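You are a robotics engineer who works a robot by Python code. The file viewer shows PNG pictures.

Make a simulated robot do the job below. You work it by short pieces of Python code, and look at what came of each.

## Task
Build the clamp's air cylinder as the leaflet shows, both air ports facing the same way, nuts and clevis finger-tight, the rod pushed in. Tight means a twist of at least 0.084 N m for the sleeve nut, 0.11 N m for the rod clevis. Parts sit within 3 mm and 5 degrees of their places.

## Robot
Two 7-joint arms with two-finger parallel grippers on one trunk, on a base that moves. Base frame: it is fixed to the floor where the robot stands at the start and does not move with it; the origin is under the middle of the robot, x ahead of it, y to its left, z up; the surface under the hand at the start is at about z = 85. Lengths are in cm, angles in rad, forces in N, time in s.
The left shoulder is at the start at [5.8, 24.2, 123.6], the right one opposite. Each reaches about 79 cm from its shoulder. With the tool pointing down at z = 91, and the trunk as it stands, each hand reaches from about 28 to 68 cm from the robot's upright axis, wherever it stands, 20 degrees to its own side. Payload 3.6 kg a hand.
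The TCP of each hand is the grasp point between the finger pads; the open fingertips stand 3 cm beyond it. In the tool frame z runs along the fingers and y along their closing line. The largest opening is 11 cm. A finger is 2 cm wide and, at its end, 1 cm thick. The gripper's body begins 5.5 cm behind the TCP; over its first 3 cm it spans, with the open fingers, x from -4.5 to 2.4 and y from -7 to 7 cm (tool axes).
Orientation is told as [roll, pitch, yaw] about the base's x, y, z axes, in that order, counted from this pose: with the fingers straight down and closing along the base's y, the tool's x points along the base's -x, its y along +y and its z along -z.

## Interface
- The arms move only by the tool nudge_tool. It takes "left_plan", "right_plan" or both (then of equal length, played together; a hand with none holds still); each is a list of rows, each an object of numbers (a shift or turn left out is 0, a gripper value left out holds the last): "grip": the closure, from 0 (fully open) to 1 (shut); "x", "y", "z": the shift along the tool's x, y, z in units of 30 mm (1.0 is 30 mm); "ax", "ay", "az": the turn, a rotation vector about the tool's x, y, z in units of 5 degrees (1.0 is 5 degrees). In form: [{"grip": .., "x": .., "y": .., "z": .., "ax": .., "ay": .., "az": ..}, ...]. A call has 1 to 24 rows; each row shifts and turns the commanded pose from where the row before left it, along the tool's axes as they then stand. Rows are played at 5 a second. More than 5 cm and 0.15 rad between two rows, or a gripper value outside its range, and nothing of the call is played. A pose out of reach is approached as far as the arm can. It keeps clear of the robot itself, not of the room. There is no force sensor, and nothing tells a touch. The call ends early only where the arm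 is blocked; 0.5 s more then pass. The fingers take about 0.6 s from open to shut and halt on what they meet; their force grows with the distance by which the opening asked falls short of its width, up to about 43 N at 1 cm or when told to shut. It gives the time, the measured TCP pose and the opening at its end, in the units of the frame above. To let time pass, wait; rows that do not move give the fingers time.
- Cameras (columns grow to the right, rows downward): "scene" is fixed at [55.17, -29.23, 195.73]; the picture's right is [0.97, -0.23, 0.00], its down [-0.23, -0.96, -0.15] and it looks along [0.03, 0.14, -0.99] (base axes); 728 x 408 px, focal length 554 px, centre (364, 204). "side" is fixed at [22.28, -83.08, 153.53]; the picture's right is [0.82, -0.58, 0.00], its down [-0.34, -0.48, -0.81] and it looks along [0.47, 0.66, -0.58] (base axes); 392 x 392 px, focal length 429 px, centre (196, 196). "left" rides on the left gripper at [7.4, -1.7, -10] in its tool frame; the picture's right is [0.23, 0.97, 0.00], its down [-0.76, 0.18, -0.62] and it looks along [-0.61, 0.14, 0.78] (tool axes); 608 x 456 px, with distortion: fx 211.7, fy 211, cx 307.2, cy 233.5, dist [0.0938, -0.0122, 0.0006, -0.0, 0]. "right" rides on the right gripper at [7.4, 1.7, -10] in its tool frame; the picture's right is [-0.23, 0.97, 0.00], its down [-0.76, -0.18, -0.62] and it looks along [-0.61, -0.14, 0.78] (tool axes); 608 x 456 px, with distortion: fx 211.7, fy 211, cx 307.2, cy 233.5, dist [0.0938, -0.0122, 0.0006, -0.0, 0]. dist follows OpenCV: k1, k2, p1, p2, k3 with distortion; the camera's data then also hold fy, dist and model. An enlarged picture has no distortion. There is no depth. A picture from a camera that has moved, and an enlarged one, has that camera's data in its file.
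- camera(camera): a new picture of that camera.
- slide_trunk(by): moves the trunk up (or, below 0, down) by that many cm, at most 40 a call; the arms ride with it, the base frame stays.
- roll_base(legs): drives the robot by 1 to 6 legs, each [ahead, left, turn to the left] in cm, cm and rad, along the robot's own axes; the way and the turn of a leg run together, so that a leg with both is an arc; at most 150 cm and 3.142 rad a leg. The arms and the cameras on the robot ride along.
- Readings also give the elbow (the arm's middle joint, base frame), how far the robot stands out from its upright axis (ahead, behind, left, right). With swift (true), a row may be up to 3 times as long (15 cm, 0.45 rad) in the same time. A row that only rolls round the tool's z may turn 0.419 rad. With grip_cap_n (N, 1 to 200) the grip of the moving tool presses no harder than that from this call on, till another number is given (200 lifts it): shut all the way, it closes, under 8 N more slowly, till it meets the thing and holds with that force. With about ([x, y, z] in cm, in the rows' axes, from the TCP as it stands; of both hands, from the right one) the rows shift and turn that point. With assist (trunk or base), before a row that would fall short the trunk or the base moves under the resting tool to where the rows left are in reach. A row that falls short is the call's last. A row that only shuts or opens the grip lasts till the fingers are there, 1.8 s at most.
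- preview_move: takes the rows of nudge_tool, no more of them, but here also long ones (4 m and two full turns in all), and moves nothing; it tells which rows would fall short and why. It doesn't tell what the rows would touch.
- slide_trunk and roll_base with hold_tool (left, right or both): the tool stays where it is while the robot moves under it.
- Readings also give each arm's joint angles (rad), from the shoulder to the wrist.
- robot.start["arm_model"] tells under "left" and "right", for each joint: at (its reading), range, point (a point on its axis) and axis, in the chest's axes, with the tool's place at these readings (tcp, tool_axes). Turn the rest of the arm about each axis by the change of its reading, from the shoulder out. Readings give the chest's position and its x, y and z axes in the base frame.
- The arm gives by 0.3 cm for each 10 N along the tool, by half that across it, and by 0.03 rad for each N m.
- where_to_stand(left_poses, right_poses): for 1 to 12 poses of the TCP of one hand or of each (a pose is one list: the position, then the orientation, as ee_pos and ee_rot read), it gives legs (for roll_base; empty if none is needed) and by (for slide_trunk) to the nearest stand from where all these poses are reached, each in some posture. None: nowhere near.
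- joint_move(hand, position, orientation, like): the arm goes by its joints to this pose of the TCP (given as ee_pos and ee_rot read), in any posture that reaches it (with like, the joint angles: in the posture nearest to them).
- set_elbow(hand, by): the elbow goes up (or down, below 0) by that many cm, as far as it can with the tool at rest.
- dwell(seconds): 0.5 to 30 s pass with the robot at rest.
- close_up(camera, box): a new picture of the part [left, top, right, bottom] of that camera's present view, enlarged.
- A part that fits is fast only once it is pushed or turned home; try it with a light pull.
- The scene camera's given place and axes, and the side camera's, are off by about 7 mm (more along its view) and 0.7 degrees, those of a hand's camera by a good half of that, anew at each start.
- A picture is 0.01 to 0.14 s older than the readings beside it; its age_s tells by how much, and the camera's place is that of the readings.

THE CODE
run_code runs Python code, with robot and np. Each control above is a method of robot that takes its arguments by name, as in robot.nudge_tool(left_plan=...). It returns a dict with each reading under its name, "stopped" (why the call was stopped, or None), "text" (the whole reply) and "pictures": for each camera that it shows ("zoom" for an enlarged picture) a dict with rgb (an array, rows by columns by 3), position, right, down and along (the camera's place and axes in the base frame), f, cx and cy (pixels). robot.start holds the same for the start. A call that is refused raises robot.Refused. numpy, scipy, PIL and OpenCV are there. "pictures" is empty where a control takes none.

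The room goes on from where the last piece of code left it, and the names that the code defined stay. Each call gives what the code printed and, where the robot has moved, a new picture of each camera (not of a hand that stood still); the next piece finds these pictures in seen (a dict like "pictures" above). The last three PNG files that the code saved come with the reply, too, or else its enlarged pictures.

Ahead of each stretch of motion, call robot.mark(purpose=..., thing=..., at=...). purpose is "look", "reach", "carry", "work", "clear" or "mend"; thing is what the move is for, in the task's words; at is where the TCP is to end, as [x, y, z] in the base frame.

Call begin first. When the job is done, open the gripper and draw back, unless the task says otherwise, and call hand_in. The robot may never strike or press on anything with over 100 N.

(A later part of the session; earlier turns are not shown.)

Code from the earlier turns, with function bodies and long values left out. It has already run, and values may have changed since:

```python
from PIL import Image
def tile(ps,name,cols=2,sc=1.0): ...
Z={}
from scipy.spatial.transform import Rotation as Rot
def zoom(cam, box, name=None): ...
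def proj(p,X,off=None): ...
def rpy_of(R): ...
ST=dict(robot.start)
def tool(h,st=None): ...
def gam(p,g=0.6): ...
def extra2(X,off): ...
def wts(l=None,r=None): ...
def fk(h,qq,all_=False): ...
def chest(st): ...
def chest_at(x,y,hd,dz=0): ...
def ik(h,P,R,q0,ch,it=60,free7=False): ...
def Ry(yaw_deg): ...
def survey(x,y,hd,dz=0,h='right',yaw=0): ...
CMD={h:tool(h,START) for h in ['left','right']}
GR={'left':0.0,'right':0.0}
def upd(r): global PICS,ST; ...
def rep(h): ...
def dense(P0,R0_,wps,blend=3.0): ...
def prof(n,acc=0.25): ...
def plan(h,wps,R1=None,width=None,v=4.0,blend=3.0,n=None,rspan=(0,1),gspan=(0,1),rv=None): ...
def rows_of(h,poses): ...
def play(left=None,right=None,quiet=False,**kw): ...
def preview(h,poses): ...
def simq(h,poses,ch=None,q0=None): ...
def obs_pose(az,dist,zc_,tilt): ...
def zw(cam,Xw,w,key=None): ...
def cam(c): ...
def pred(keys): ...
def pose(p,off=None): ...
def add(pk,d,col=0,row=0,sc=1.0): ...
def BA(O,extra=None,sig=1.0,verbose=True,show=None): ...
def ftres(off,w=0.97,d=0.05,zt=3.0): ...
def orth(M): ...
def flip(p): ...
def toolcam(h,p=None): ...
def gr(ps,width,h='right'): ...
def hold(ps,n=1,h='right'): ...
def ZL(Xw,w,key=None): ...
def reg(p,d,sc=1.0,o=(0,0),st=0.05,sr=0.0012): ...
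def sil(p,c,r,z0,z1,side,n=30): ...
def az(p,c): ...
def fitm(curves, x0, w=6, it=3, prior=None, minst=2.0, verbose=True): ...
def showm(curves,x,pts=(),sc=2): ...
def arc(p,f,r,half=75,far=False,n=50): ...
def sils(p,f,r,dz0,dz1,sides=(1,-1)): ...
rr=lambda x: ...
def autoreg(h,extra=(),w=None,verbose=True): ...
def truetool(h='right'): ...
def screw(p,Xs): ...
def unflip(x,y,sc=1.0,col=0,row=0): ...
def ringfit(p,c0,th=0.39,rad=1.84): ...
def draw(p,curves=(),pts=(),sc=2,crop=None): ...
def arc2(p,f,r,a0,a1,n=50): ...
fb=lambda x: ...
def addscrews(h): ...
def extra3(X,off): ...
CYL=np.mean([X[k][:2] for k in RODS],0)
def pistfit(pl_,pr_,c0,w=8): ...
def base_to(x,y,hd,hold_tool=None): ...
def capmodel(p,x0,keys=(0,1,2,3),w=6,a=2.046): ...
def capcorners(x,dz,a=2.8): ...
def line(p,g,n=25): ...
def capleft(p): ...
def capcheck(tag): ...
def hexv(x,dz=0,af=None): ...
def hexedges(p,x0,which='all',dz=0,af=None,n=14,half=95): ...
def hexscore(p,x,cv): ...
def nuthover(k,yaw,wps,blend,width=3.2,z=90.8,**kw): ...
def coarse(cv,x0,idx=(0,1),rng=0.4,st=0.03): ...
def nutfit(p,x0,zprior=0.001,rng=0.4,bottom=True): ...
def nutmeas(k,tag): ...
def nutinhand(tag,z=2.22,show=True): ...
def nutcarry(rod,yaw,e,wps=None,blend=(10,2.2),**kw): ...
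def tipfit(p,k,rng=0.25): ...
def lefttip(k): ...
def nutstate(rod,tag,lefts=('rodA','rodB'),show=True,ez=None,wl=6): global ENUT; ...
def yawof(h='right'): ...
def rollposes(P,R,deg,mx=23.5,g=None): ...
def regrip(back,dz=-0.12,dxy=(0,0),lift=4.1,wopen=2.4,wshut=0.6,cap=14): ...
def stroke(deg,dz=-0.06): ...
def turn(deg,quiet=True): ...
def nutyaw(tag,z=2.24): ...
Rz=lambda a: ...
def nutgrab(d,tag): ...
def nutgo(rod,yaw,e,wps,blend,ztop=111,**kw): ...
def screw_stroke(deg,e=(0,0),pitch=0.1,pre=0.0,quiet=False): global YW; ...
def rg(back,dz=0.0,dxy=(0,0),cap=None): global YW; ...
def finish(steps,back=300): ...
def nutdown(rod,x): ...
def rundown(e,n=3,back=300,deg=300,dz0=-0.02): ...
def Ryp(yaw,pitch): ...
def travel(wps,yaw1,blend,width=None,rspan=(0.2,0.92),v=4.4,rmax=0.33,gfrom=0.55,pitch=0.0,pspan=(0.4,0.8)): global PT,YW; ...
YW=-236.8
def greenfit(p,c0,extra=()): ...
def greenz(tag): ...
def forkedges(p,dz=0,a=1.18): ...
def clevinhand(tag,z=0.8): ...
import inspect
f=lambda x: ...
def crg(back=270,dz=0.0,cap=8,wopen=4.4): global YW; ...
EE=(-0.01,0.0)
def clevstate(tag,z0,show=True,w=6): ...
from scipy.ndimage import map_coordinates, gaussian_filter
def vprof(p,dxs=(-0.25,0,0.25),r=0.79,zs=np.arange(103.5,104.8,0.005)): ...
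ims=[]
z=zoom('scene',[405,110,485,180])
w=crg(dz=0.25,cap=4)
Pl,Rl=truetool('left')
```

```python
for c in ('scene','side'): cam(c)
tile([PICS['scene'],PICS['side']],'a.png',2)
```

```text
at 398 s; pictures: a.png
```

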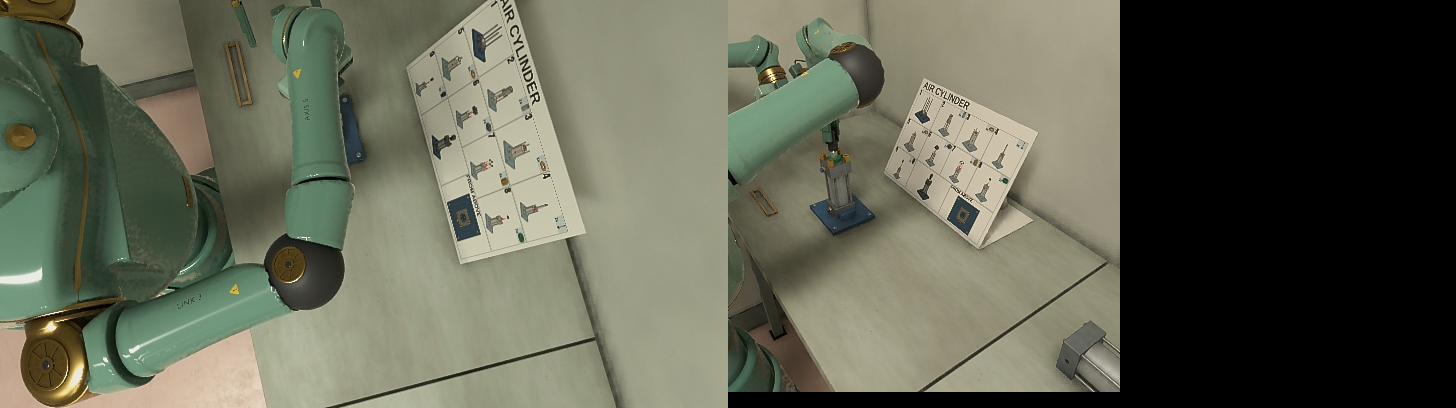

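```python
ch=chest(ST)
def armpts(h,qq): 
    p,T,pts,axs=fk(h,qq,True); return (ch[0]+pts@ch[1].T)
print(armpts('left',ST['left_joint angles']).round(1))
RODP=np.array([55.96,2.62,105.3])
for yaw in (-95,-85,-70,-55,-40):
  for pit in (-70,-80,-88):
    R1=Ryp(yaw,pit); zt=R1[:,2]
    G=RODP-1.5*zt; A=G-7*zt
    ps=plan('left',[A,G],R1,n=14,rspan=(0,0.7))
    qq=np.array(ST['left_joint angles']); mx=0; mnz=999
    for P,R,g in ps:
        qq,e1,e2=ik('left',P,R,qq,ch); ap=armpts('left',qq); mx=max(mx,ap[3,1]); mnz=min(mnz,ap[3:,2].min())
    print(yaw,pit,qq.round(2),round(e1,2),'elb',ap[3].round(1),'wrist',ap[5].round(1),'max y %.1f minz %.1f'%(mx,mnz),robot.preview_move(left_plan=rows_of('left',ps))['text'][:80])
```

```text
[[ 19.3  12.1 123.7]
 [ 19.3  18.9 123.7]
 [ 21.2  27.9 122. ]
 [ 28.4  48.3 118. ]
 [ 37.1  44.1 118.6]
 [ 51.2  30.7 120.7]
 [ 51.5  27.  116.6]]
-95 -70 [ 0.84  0.83 -0.84  1.88  2.4  -1.18 -0.76] 0.0 elb [ 35.9  40.5 108.2] wrist [ 57.6  21.8 112.3] max y 48.2 minz 108.2 every row is in reach
-95 -80 [ 0.74  0.81 -0.8   1.82  2.57 -1.15 -0.96] 0.0 elb [ 34.6  40.  106.4] wrist [ 57.7  22.7 108.9] max y 48.2 minz 106.1 every row is in reach
-95 -88 [ 0.67  0.77 -0.76  1.77  2.71 -1.16 -1.11] 0.0 elb [ 33.8  39.2 104.8] wrist [ 57.7  23.  106. ] max y 48.2 minz 104.0 every row is in reach
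-85 -70 [ 0.79  0.9  -0.85  2.02  2.19 -0.92 -0.66] 0.0 elb [ 34.   42.1 108.7] wrist [ 54.3  21.8 112.3] max y 48.2 minz 108.7 every row is in reach
-85 -80 [ 0.67  0.88 -0.79  1.97  2.39 -0.86 -0.95] 0.0 elb [ 32.4  41.7 106.7] wrist [ 54.2  22.7 108.9] max y 48.2 minz 106.4 every row is in reach
-85 -88 [ 0.58  0.84 -0.74  1.91  2.57 -0.87 -1.16] 0.0 elb [ 31.4  40.8 104.9] wrist [ 54.2  23.  106. ] max y 48.3 minz 104.1 every row is in reach
-70 -70 [ 0.75  0.99 -0.91  2.21  1.65 -0.61 -0.25] 0.0 elb [ 32.1  43.8 109.7] wrist [ 49.4  20.7 112.3] max y 48.3 minz 109.6 every row is in reach
-70 -80 [ 0.66  1.   -0.91  2.16  1.95 -0.4  -0.74] 0.0 elb [ 30.7  43.9 108.7] wrist [ 49.1  21.6 108.9] max y 48.3 minz 107.7 every row is in reach
-70 -88 [ 0.5   0.93 -0.79  2.11  2.31 -0.4  -1.18] 0.0 elb [ 29.   42.8 105.9] wrist [ 49.   21.9 106. ] max y 48.4 minz 104.8 every row is in reach
-55 -70 [ 0.62  0.96 -0.85  2.37  0.91 -0.69  0.49] 0.0 elb [ 30.7  43.2 107.5] wrist [ 44.9  18.4 112.3] max y 48.8 minz 107.5 every row is in reach
-55 -80 [ 0.42  0.91 -0.73  2.33  0.84 -0.45  0.29] 0.0 elb [ 27.6  42.4 104.8] wrist [ 44.4  19.1 108.9] max y 49.0 minz 104.8 every row is in reach
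-55 -88 [ 0.87  1.07 -1.35  2.27  2.07  0.3  -1.24] 0.0 elb [ 31.8  44.9 111.6] wrist [ 44.2  19.4 106. ] max y 49.1 minz 105.8 every row is in reach
-40 -70 [ 0.87  0.96 -1.22  2.48  0.35 -0.99  1.29] 0.0 elb [ 33.9  42.9 109.9] wrist [ 41.2  15.  112.3] max y 49.1 minz 109.7 left hand would fall short: row 7, 8, 9 (row 7: joint 4 at its end (1 is at the 
-40 -80 [ 0.66  0.95 -1.13  2.44 -0.03 -0.79  1.35] 0.0 elb [ 30.9  42.9 107.2] wrist [ 40.5  15.6 108.9] max y 49.4 minz 106.5 left hand would fall short: row 7, 8, 9 (row 7: joint 4 at its end (1 is at the 
-40 -88 [ 0.14  0.69 -0.61  2.39  0.14 -0.52  0.69] 0.0 elb [22.5 37.4 98.6] wrist [ 40.3  15.8 106. ] max y 49.5 minz 98.6 left hand would fall short: row 8 (row 8: joint 4 at its end (1 is at the should
at 398 s; pictures: scene, side
```

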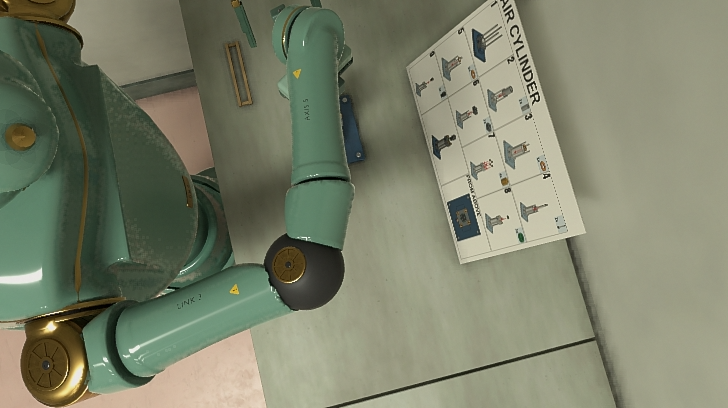

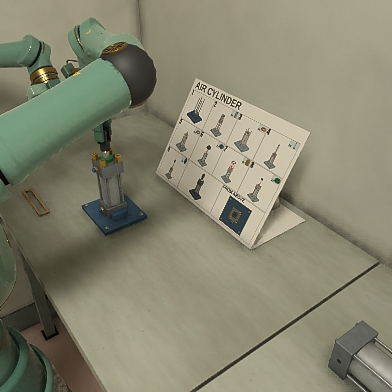

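```python
RL=Ryp(-85,-80); zt=RL[:,2]
RODP=np.array([55.96,2.62,105.3]); GL=RODP-1.5*zt; AL=GL-7*zt
pl=plan('left',[AL],RL,width=5.0,n=9,rspan=(0,0.95))
P,R=CMD['right']
pr=[(P,R,None)]*2+[(P+[0,0,1.2*s_],R,None) for s_ in prof(7)]
robot.mark(purpose='reach',thing='piston rod',at=list(map(float,AL)))
pv=robot.preview_move(left_plan=rows_of('left',pl))['text']; print(pv[:100])
if pv.startswith('every'):
    play(left=pl,right=pr,grip_cap_n=10)
cam('left');cam('right')
p1=zw('left',[*CYL,104.5],120,'l_p1'); p2=zw('right',[*CYL,104],130,'r_p1')
tile([Image.fromarray(p1['rgb']).rotate(180),p2],'a.png',2)
```

```text
every row is in reach
left t 400.0 pos [ 55.44  11.09 106.8 ] rpy [ -0.57 -79.87 -84.11] w 8.0 | meas-cmd [0.21 0.13 0.02] [0.12 0.11 0.33] 
    q [ 0.59  1.05 -0.67  1.95  2.66 -1.   -1.07] elb [29.01, 45.2, 109.81] stopped None
right t 400.0 pos [ 55.92   2.75 111.17] rpy [ -0.17   0.23 -54.66] w 2.36 | meas-cmd [-0.03  0.02 -0.37] [0.09 0.27 0.34] 
    q [ 1.96 -0.03 -1.7   1.43 -1.82  1.78 -1.31] elb [49.37, -25.47, 132.24] stopped None
at 400 s; pictures: scene, right, left, side, a.png
```

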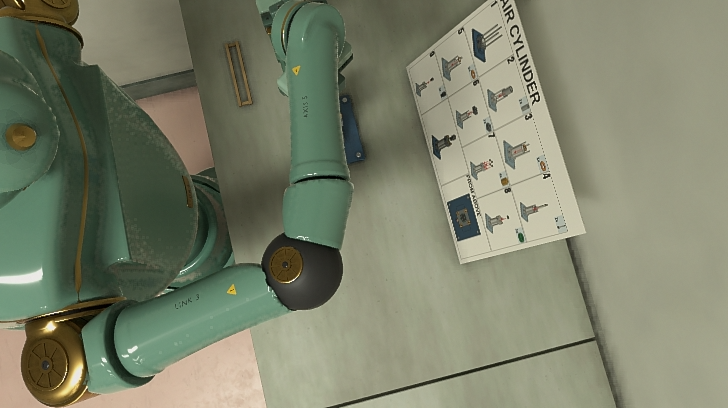

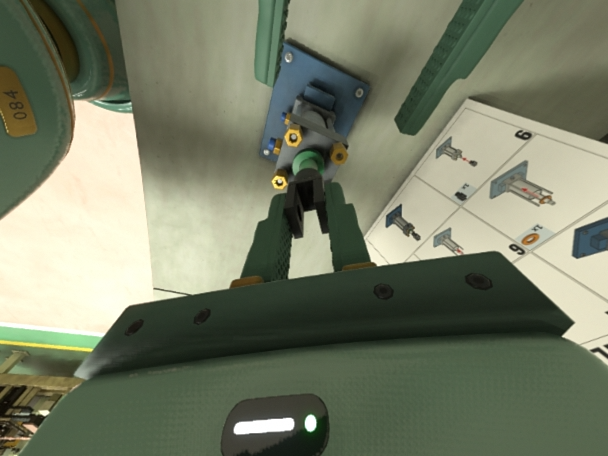

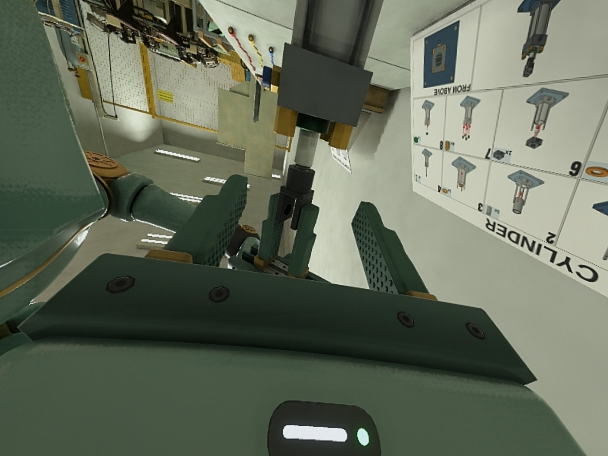

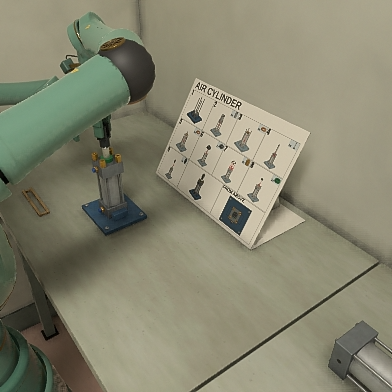

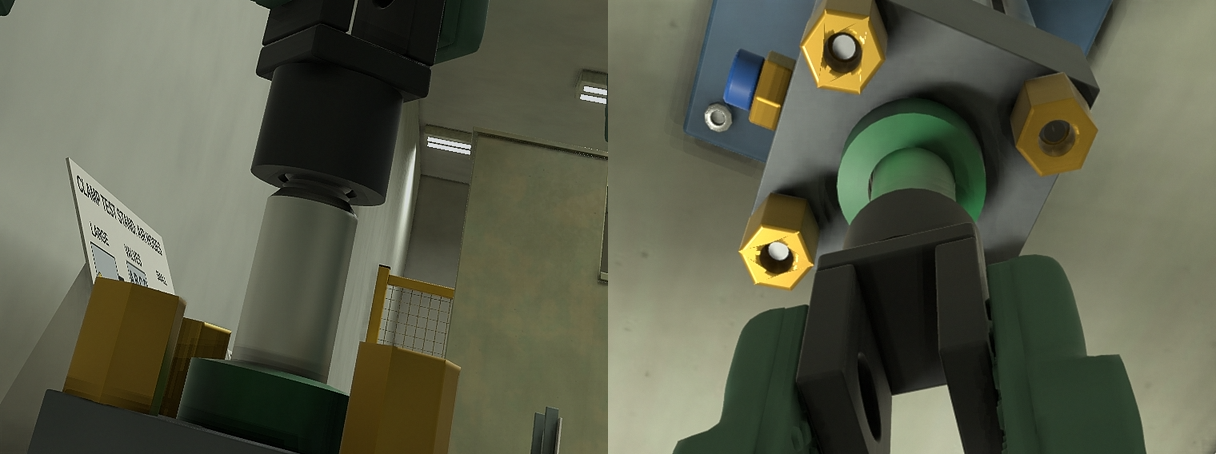

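```python
def rodleft(z0,z1,zc_,show=True,w=110):
    cam('left')
    p=zw('left',[*CYL,zc_],w)
    cv=sils(p,f,0.79,z0-105,z1-105)
    x=fitm(cv,[55.96,2.6,105.0],w=14,prior=[1,.003,.0001])
    x=fitm(cv,x,w=5,prior=[1,.003,.0001])
    P,R=truetool('left'); print('left tool',P,np.degrees(rpy_of(R)),'tool-cmd',P-CMD['left'][0],'rod',x,'rod(105.3) in tool',(np.array([x[0],x[1],105.3])-P)@R)
    if show: tile(showm(cv,x),'a.png',2,0.7)
    return x
x=rodleft(102.6,104.6,104.0)
```

```text
fit [ 55.908   2.601 105.   ] [(30, 0.7), (30, 0.8)]
fit [ 55.908   2.601 105.   ] [(30, 0.49), (30, 0.76)]
left tool [ 55.311  11.256 106.771] [ -0.165 -80.261 -84.484] tool-cmd [ 0.081  0.297 -0.005] rod [ 55.908   2.601 105.   ] rod(105.3) in tool [-0.017 -0.213  8.796]
at 402 s; pictures: a.png
```

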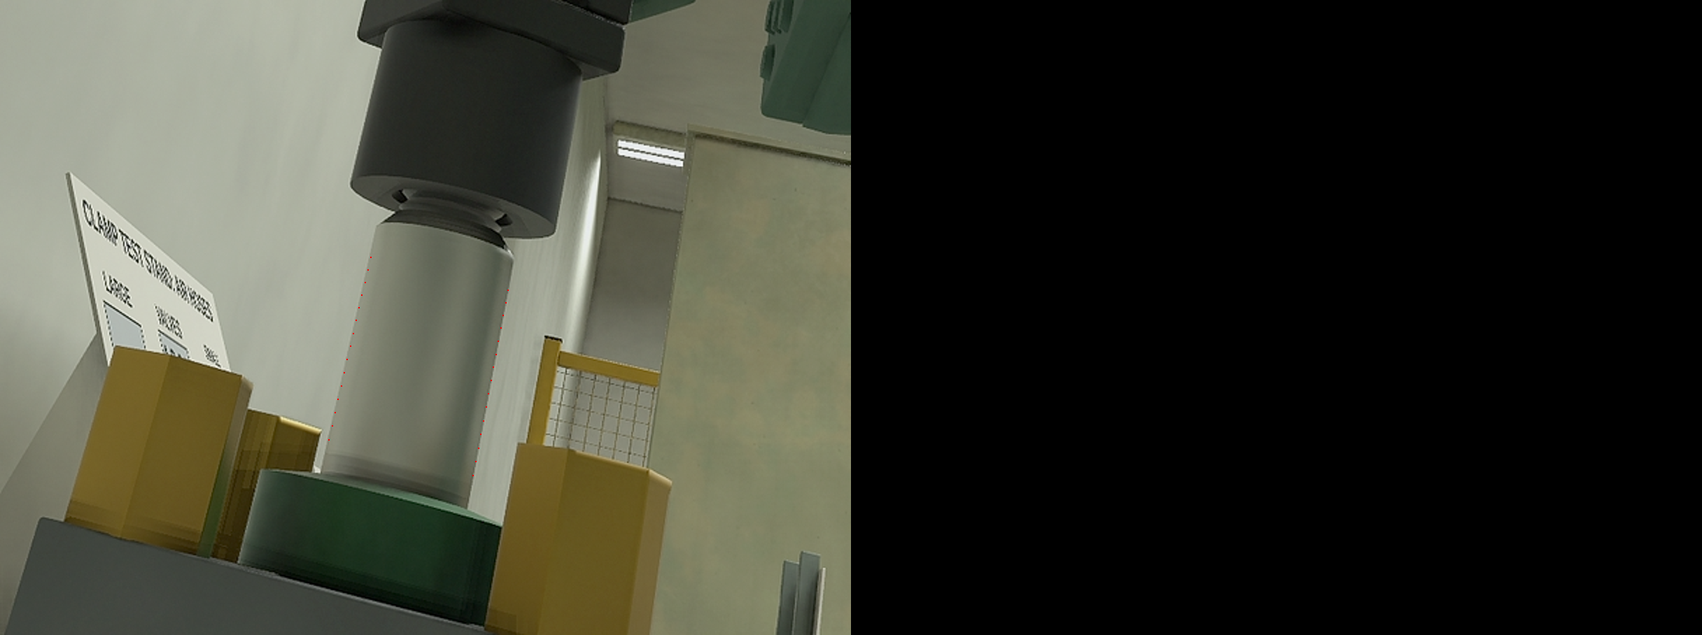

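```python
P,R=CMD['left']; T=P+R@[0,-0.17,7.2]
pl=[(P+(T-P)*s_,R,None) for s_ in prof(8)]
P,R=CMD['right']
pr=[(P+[0,0,2.6*s_],R,None) for s_ in prof(5)]
robot.mark(purpose='reach',thing='piston rod',at=list(map(float,T)))
play(left=pl,right=pr,grip_cap_n=10)
x=rodleft(104.0,106.5,105.5,w=170)
```

```text
left t 404.2 pos [ 55.75   4.03 105.75] rpy [  0.06 -80.16 -84.63] w 5.01 | meas-cmd [0.07 0.15 0.22] [-0.16 -0.02  0.43] 
    q [ 0.68  0.89 -0.82  1.97  2.41 -0.83 -0.98] elb [32.12, 42.02, 107.56] stopped None
right t 404.2 pos [ 55.86   2.67 113.82] rpy [ -0.06   0.23 -54.66] w 2.36 | meas-cmd [-0.09 -0.06 -0.32] [0.15 0.18 0.34] 
    q [ 1.98 -0.04 -1.66  1.41 -1.83  1.85 -1.35] elb [49.18, -25.09, 133.4] stopped None
fit [ 55.974   2.601 105.   ] [(30, 1.05), (30, 0.2)]
fit [ 55.974   2.601 105.   ] [(30, 1.0), (30, 0.25)]
left tool [ 55.804   4.132 105.583] [  0.222 -80.258 -84.921] tool-cmd [0.125 0.252 0.057] rod [ 55.974   2.601 105.   ] rod(105.3) in tool [0.018 0.028 1.566]
at 404 s; pictures: scene, right, left, side, a.png
```

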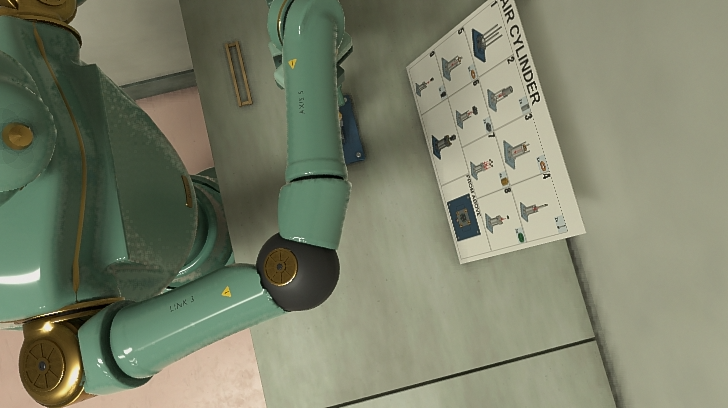

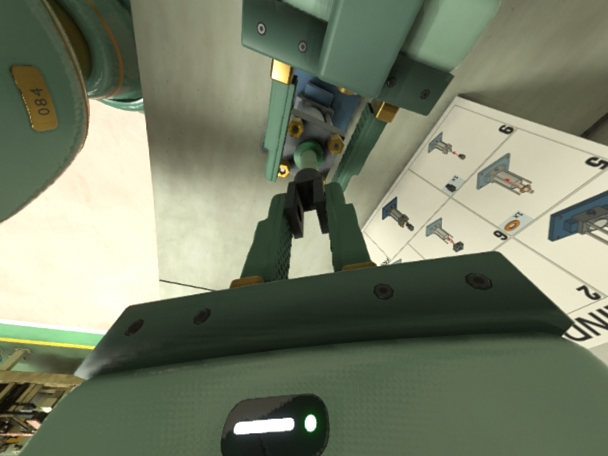

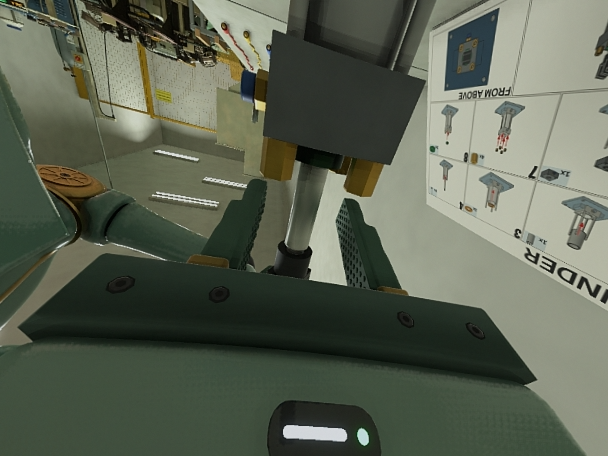

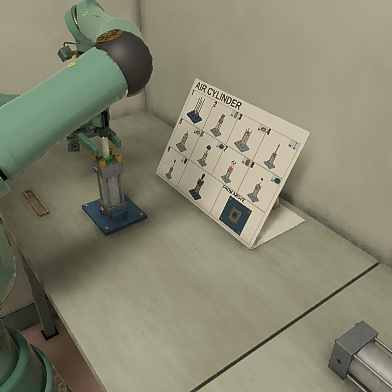

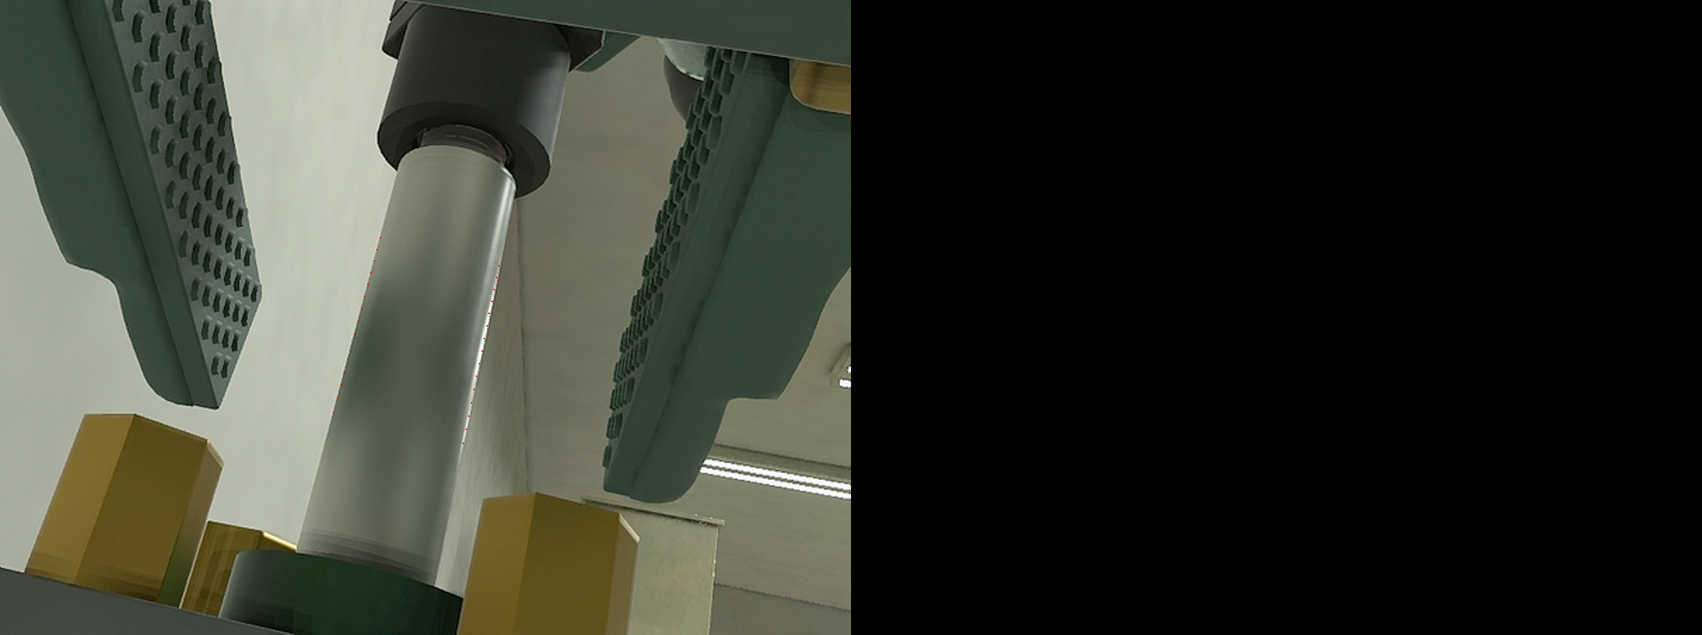

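```python
robot.mark(purpose='work',thing='rod clevis',at=list(map(float,CMD['right'][0])))
P,R=CMD['left']
play(left=[(P,R,1-0.4/11)],grip_cap_n=38)
def gap(tag,show=True):
    cam('left');cam('right')
    p=zw('left',[*CYL,107.0],102,'l'+tag); p2=zw('right',[*CYL,108.5],110,'r'+tag)
    if show: tile([Image.fromarray((255*(p['rgb']/255.)**0.7).astype(np.uint8)).rotate(180),p2],'a.png',2)
    print('left w',ST['left_gripper_width'],ST['left_ee_rot'],'right w',ST['right_gripper_width'])
gap('g0')
```

```text
left t 405.6 pos [ 55.71   4.07 105.72] rpy [ -0.92 -80.21 -83.65] w 1.53 | meas-cmd [0.03 0.19 0.19] [-0.23  0.14  0.45] 
    q [ 0.68  0.9  -0.82  1.97  2.41 -0.83 -0.98] elb [32.38, 42.34, 107.48] stopped None
left w 1.53 [-0.016, -1.4, -1.46] right w 2.36
at 406 s; pictures: scene, left, side, a.png
```

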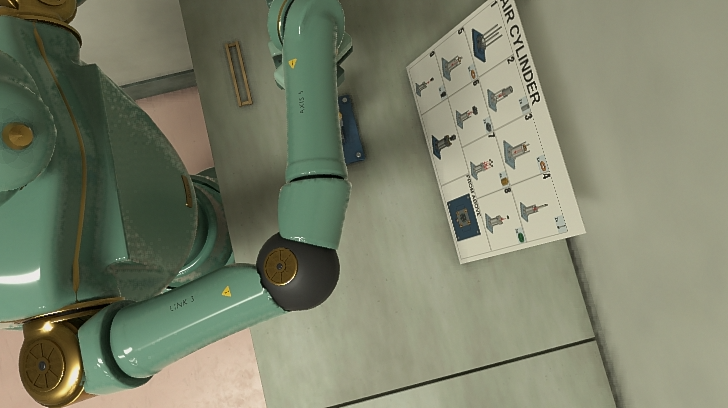

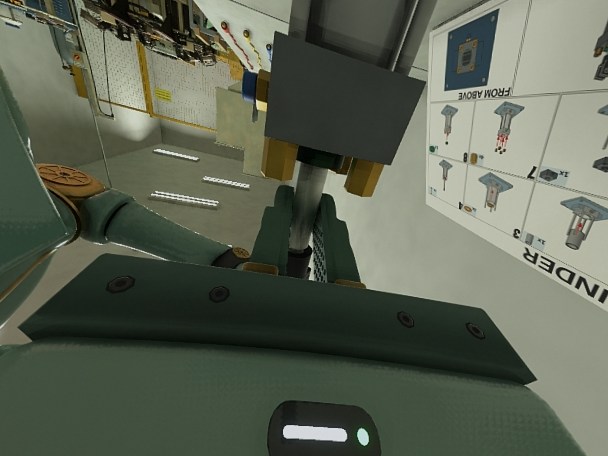

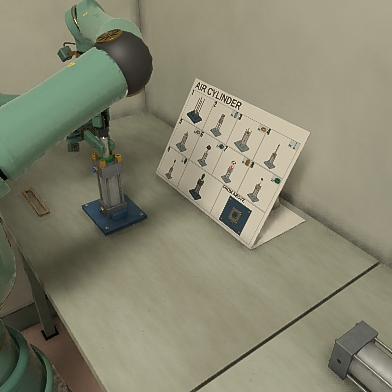

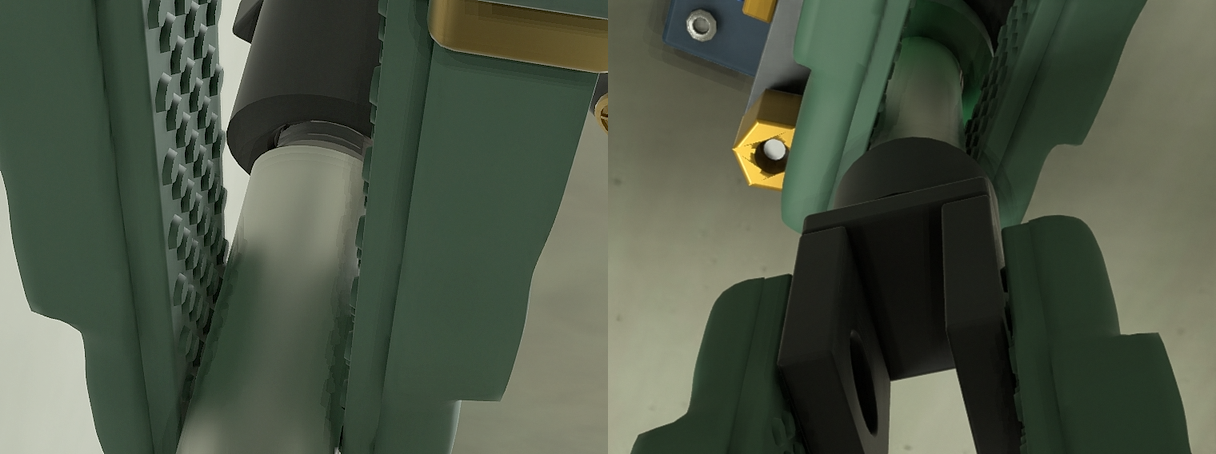

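```python
def cstroke(deg,pre=0.0,cap=None,pitch=0.125,n=None):
    global YW
    P,R=CMD['right']; ev=np.array([EE[0],EE[1],0]); C=P+R@ev; ps=[]
    n=n or max(2,int(np.ceil(deg/17)))
    for k in range(1,n+1):
        Rn=R@Rot.from_euler('z',np.radians(deg*k/n)).as_matrix()
        ps.append((C-Rn@ev-[0,0,(pre+pitch*deg/360)*k/n],Rn,None))
    YW-=deg
    kw={'grip_cap_n':cap} if cap else {}
    play(right=ps,swift=True,quiet=True,**kw)
    print('stroke to %.0f meas %.1f w %.2f J7 %.2f dz %.2f | left w %.2f'%(YW,np.degrees(ST['right_ee_rot'][2]),ST['right_gripper_width'],ST['right_joint angles'][6],tool('right')[0][2]-CMD['right'][0][2],ST['left_gripper_width']),ST['stopped'])
    return ST['right_gripper_width']
w=cstroke(35,pre=0.15,cap=6)
gap('g1')
```

```text
stroke to -90 meas -90.1 w 2.36 J7 -0.74 dz -0.09 | left w 1.53 None
left w 1.53 [-0.02, -1.397, -1.458] right w 2.36
at 407 s; pictures: scene, right, side, a.png
```

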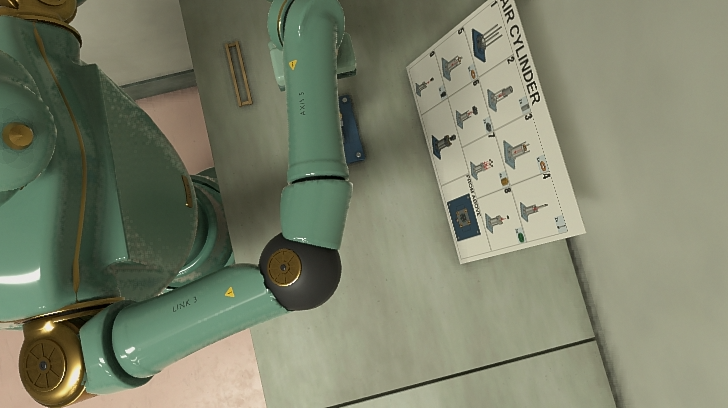

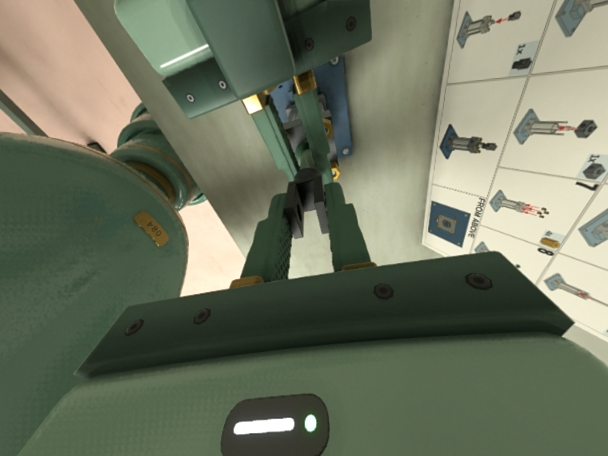

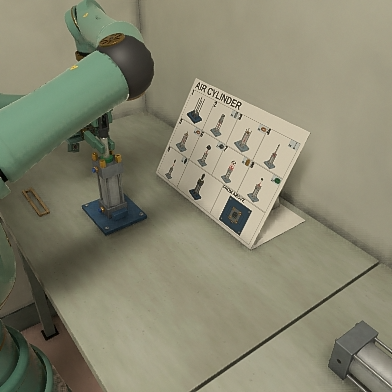

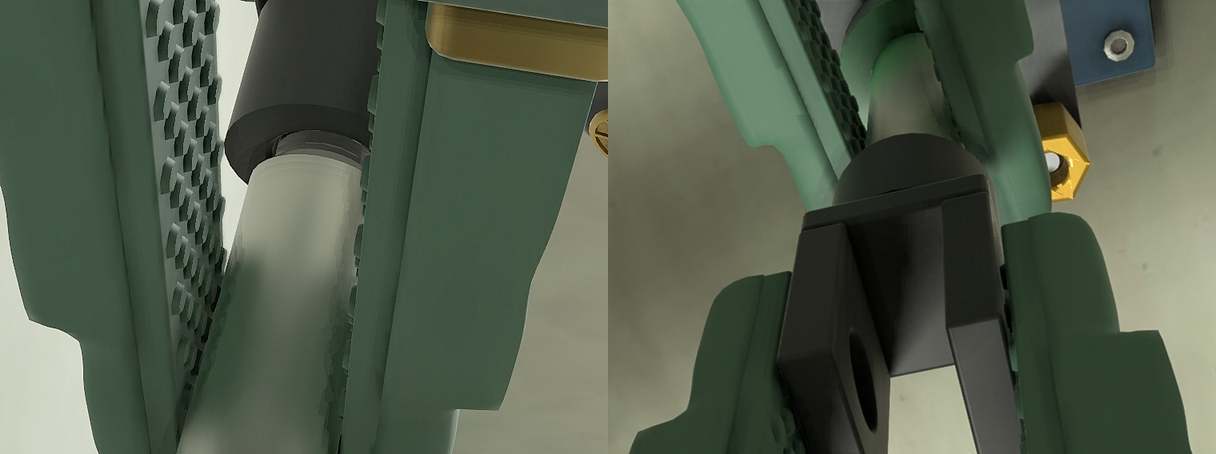

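```python
for d in (68,68,68):
    w=cstroke(d)
    if w>2.46 or ST['stopped']: break
gap('g2')
```

```text
stroke to -158 meas -158.2 w 2.40 J7 0.41 dz -0.10 | left w 1.53 None
stroke to -226 meas 134.2 w 2.40 J7 1.55 dz -0.31 | left w 1.53 None
stroke to -294 meas 66.0 w 2.40 J7 2.63 dz -0.25 | left w 1.53 None
left w 1.53 [-0.036, -1.403, -1.441] right w 2.4
at 410 s; pictures: scene, right, side, a.png
```

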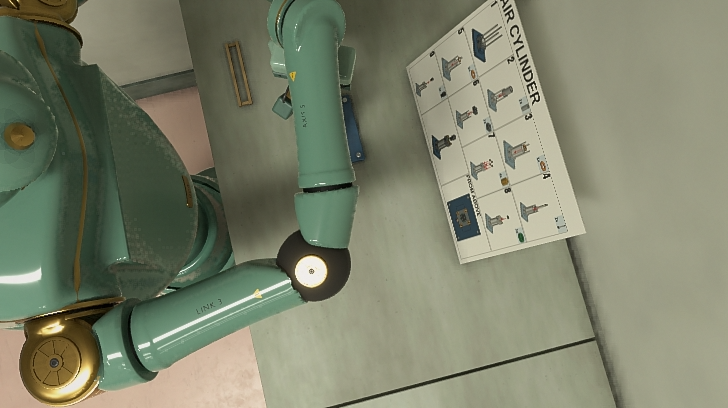

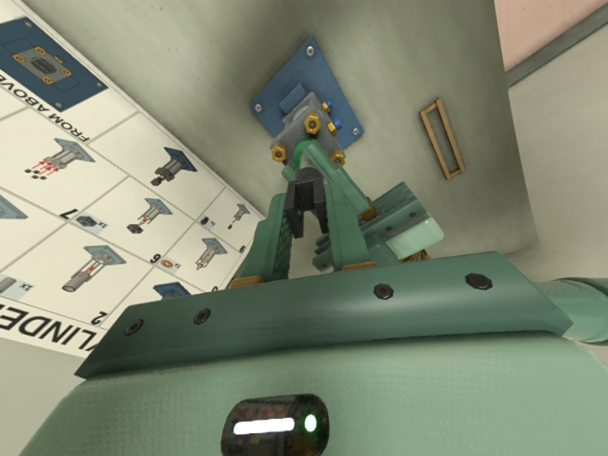

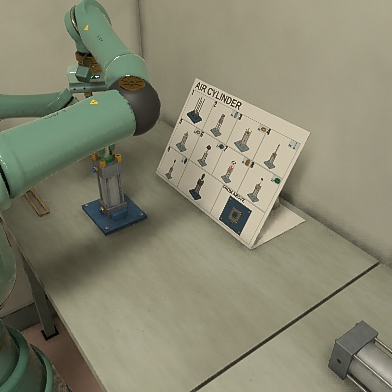

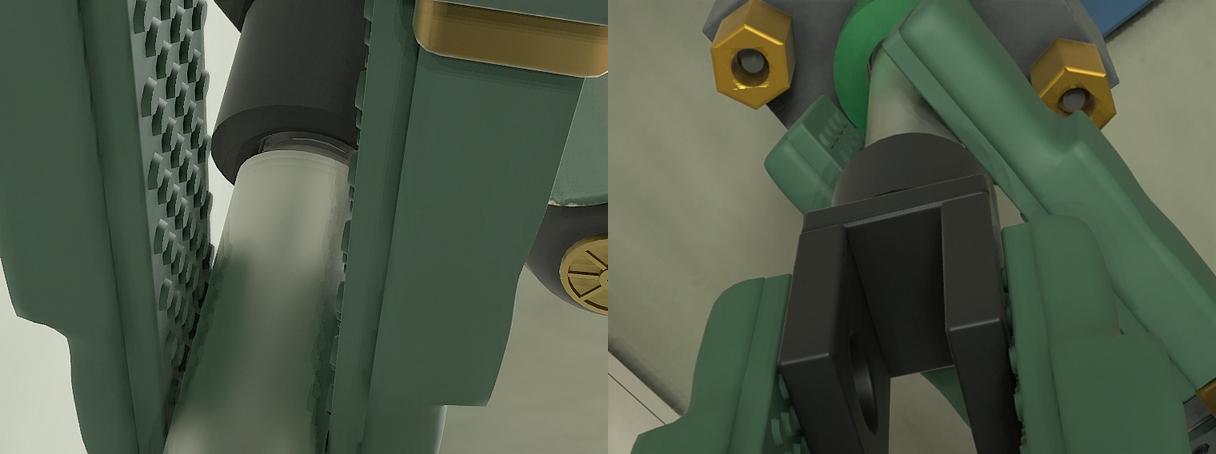

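```python
w=crg(dz=0.1,cap=7)
if abs(w-2.39)<0.07:
    for d in (67.5,)*4:
        w=cstroke(d)
        if w>2.47 or ST['stopped']: break
gap('g3')
```

```text
regrip at -24 w 2.38 None
stroke to -92 meas -91.6 w 2.38 J7 -0.71 dz -0.14 | left w 1.53 None
stroke to -159 meas -159.0 w 2.38 J7 0.44 dz -0.12 | left w 1.53 None
stroke to -226 meas 133.5 w 2.38 J7 1.57 dz -0.17 | left w 1.53 None
stroke to -294 meas 66.0 w 2.40 J7 2.67 dz -0.19 | left w 1.51 None
left w 1.51 [-0.002, -1.394, -1.483] right w 2.4
at 420 s; pictures: scene, side, a.png
```

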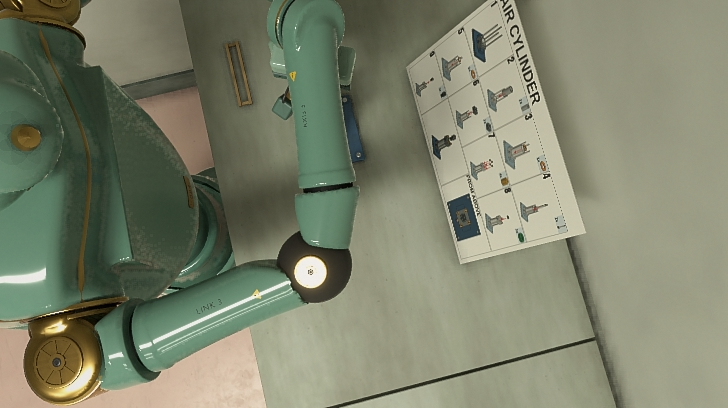

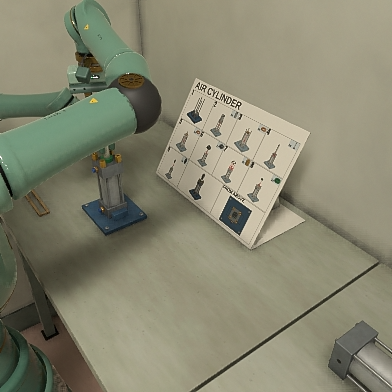

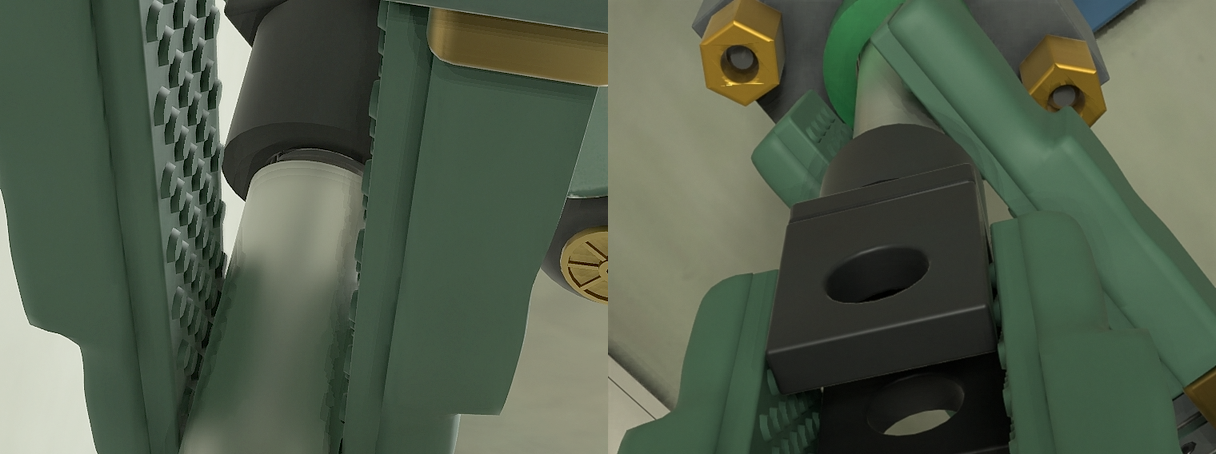

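```python
w=crg(dz=0.08,cap=7)
if abs(w-2.39)<0.07:
    for d in (67.5,)*4:
        w=cstroke(d)
        if w>2.47 or ST['stopped']: break
gap('g4')
```

```text
regrip at -24 w 2.42 None
stroke to -92 meas -91.2 w 2.56 J7 -0.71 dz -0.24 | left w 1.52 None
left w 1.52 [-0.005, -1.394, -1.478] right w 2.56
at 426 s; pictures: scene, right, side, a.png
```

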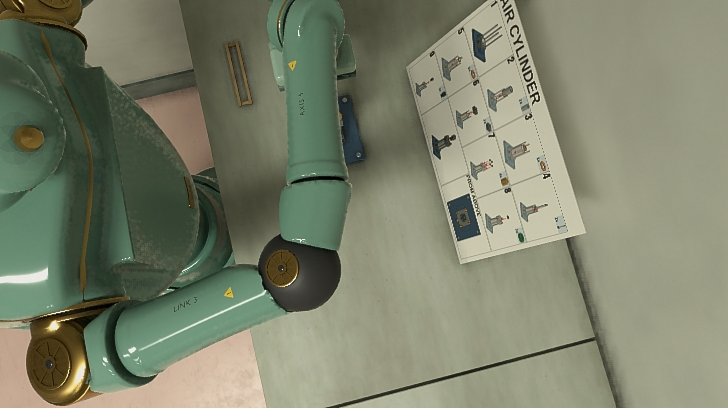

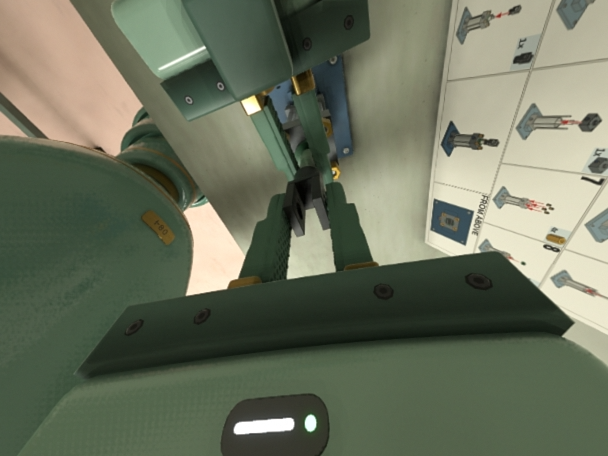

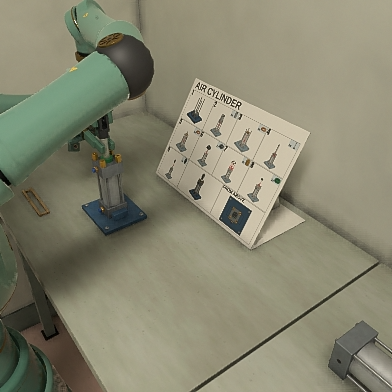

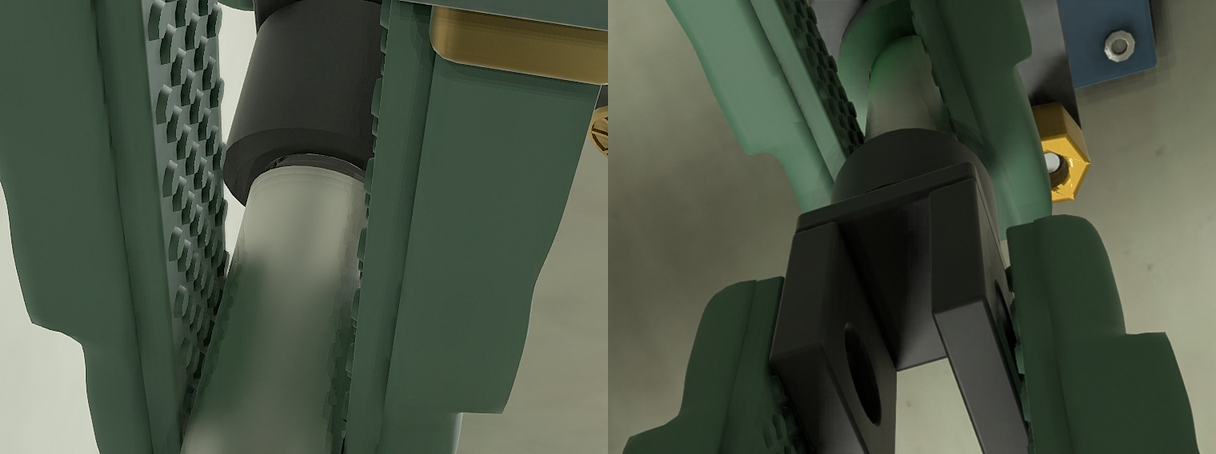

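```python
w=cstroke(8,cap=9,pitch=0.0)
print(ST['right_ee_rot'],ST['left_ee_rot'])
gap('g5')
```

```text
stroke to -100 meas -99.4 w 2.56 J7 -0.57 dz -0.13 | left w 1.52 None
[-0.001, -0.001, -1.734] [-0.009, -1.394, -1.471]
left w 1.52 [-0.009, -1.394, -1.471] right w 2.56
at 427 s; pictures: scene, right, side, a.png
```

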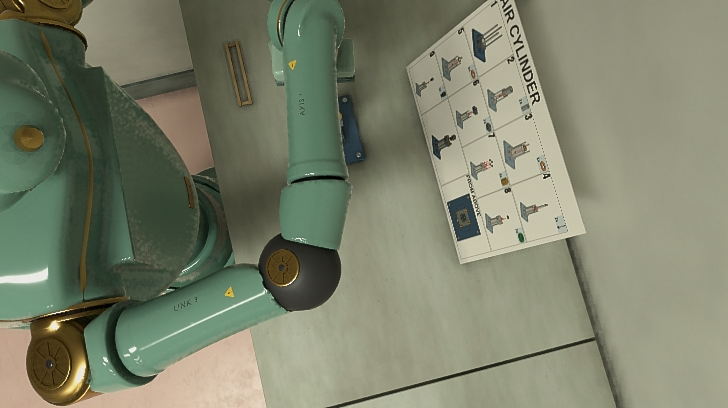

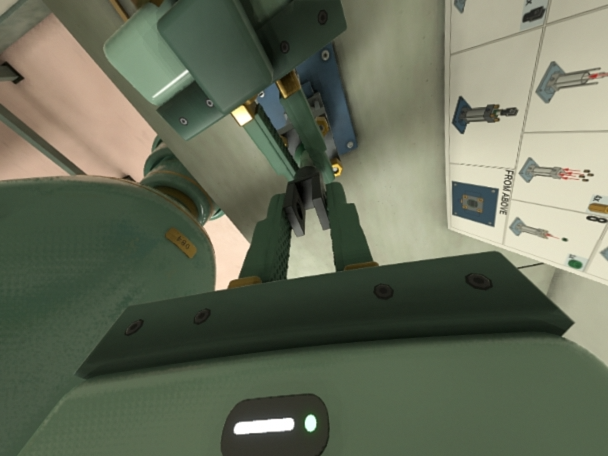

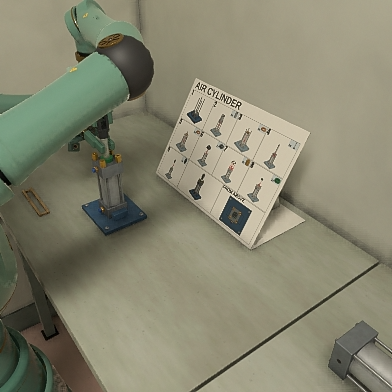

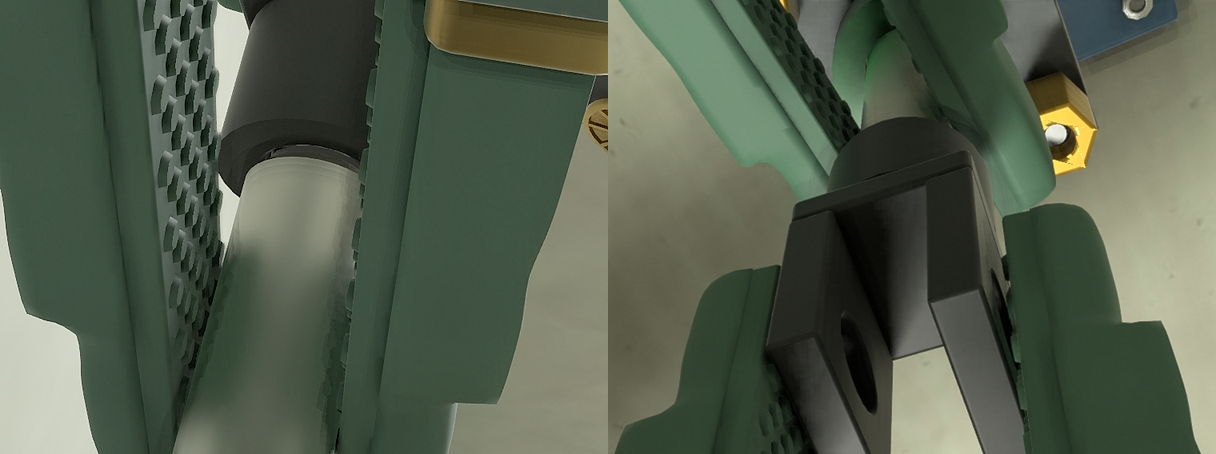

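```python
w=cstroke(18,pitch=0.0,n=3)
print(ST['right_ee_rot'],ST['left_ee_rot'])
gap('g6')
```

```text
stroke to -118 meas -117.3 w 2.61 J7 -0.27 dz -0.14 | left w 1.52 None
[0.0, -0.002, -2.047] [-0.019, -1.395, -1.462]
left w 1.52 [-0.019, -1.395, -1.462] right w 2.61
at 428 s; pictures: scene, right, side, a.png
```

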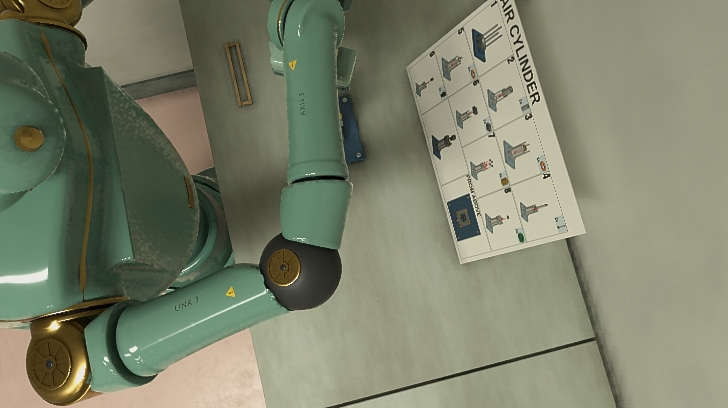

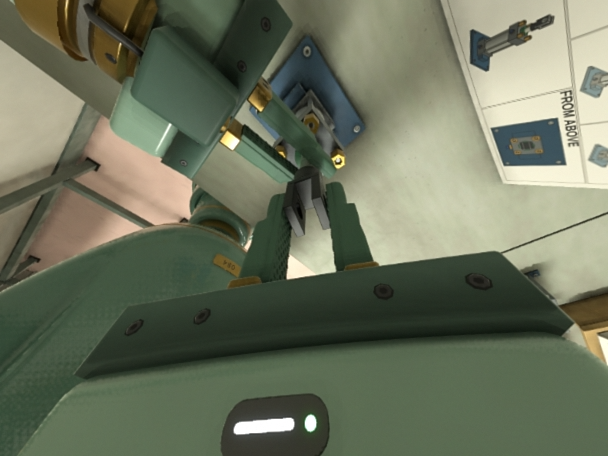

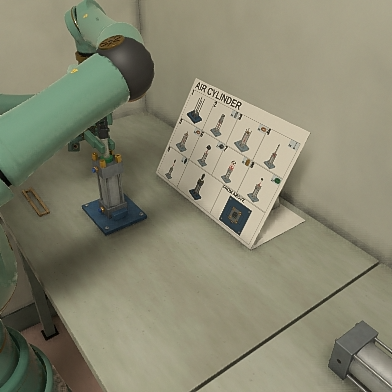

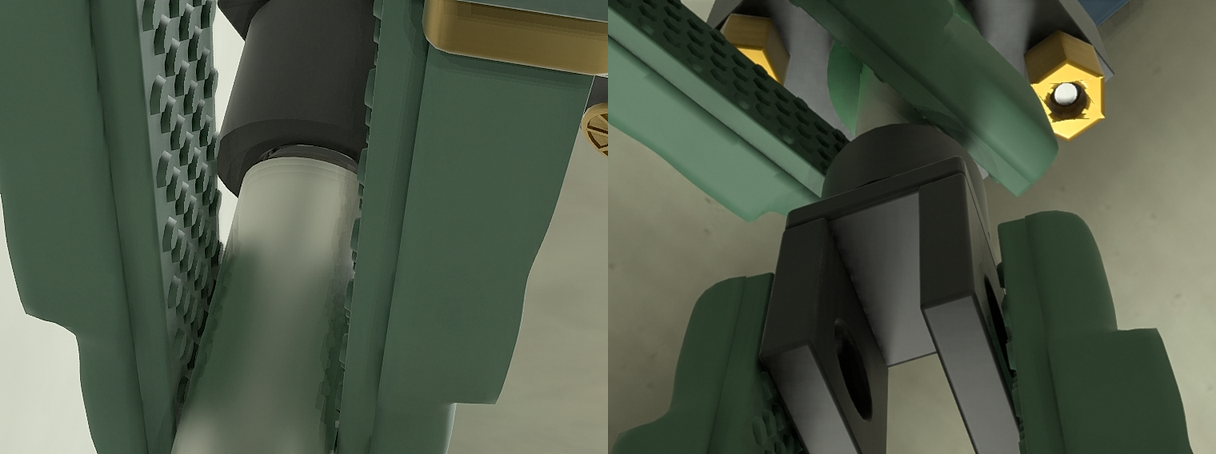

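```python
w=cstroke(20,pitch=0.0,n=3)
print(ST['right_ee_rot'],ST['left_ee_rot'])
gap('g7')
```

```text
stroke to -138 meas -137.2 w 2.61 J7 0.07 dz -0.16 | left w 1.56 None
[0.0, -0.004, -2.394] [-0.015, -1.395, -1.467]
left w 1.56 [-0.015, -1.395, -1.467] right w 2.61
at 429 s; pictures: scene, right, side, a.png
```

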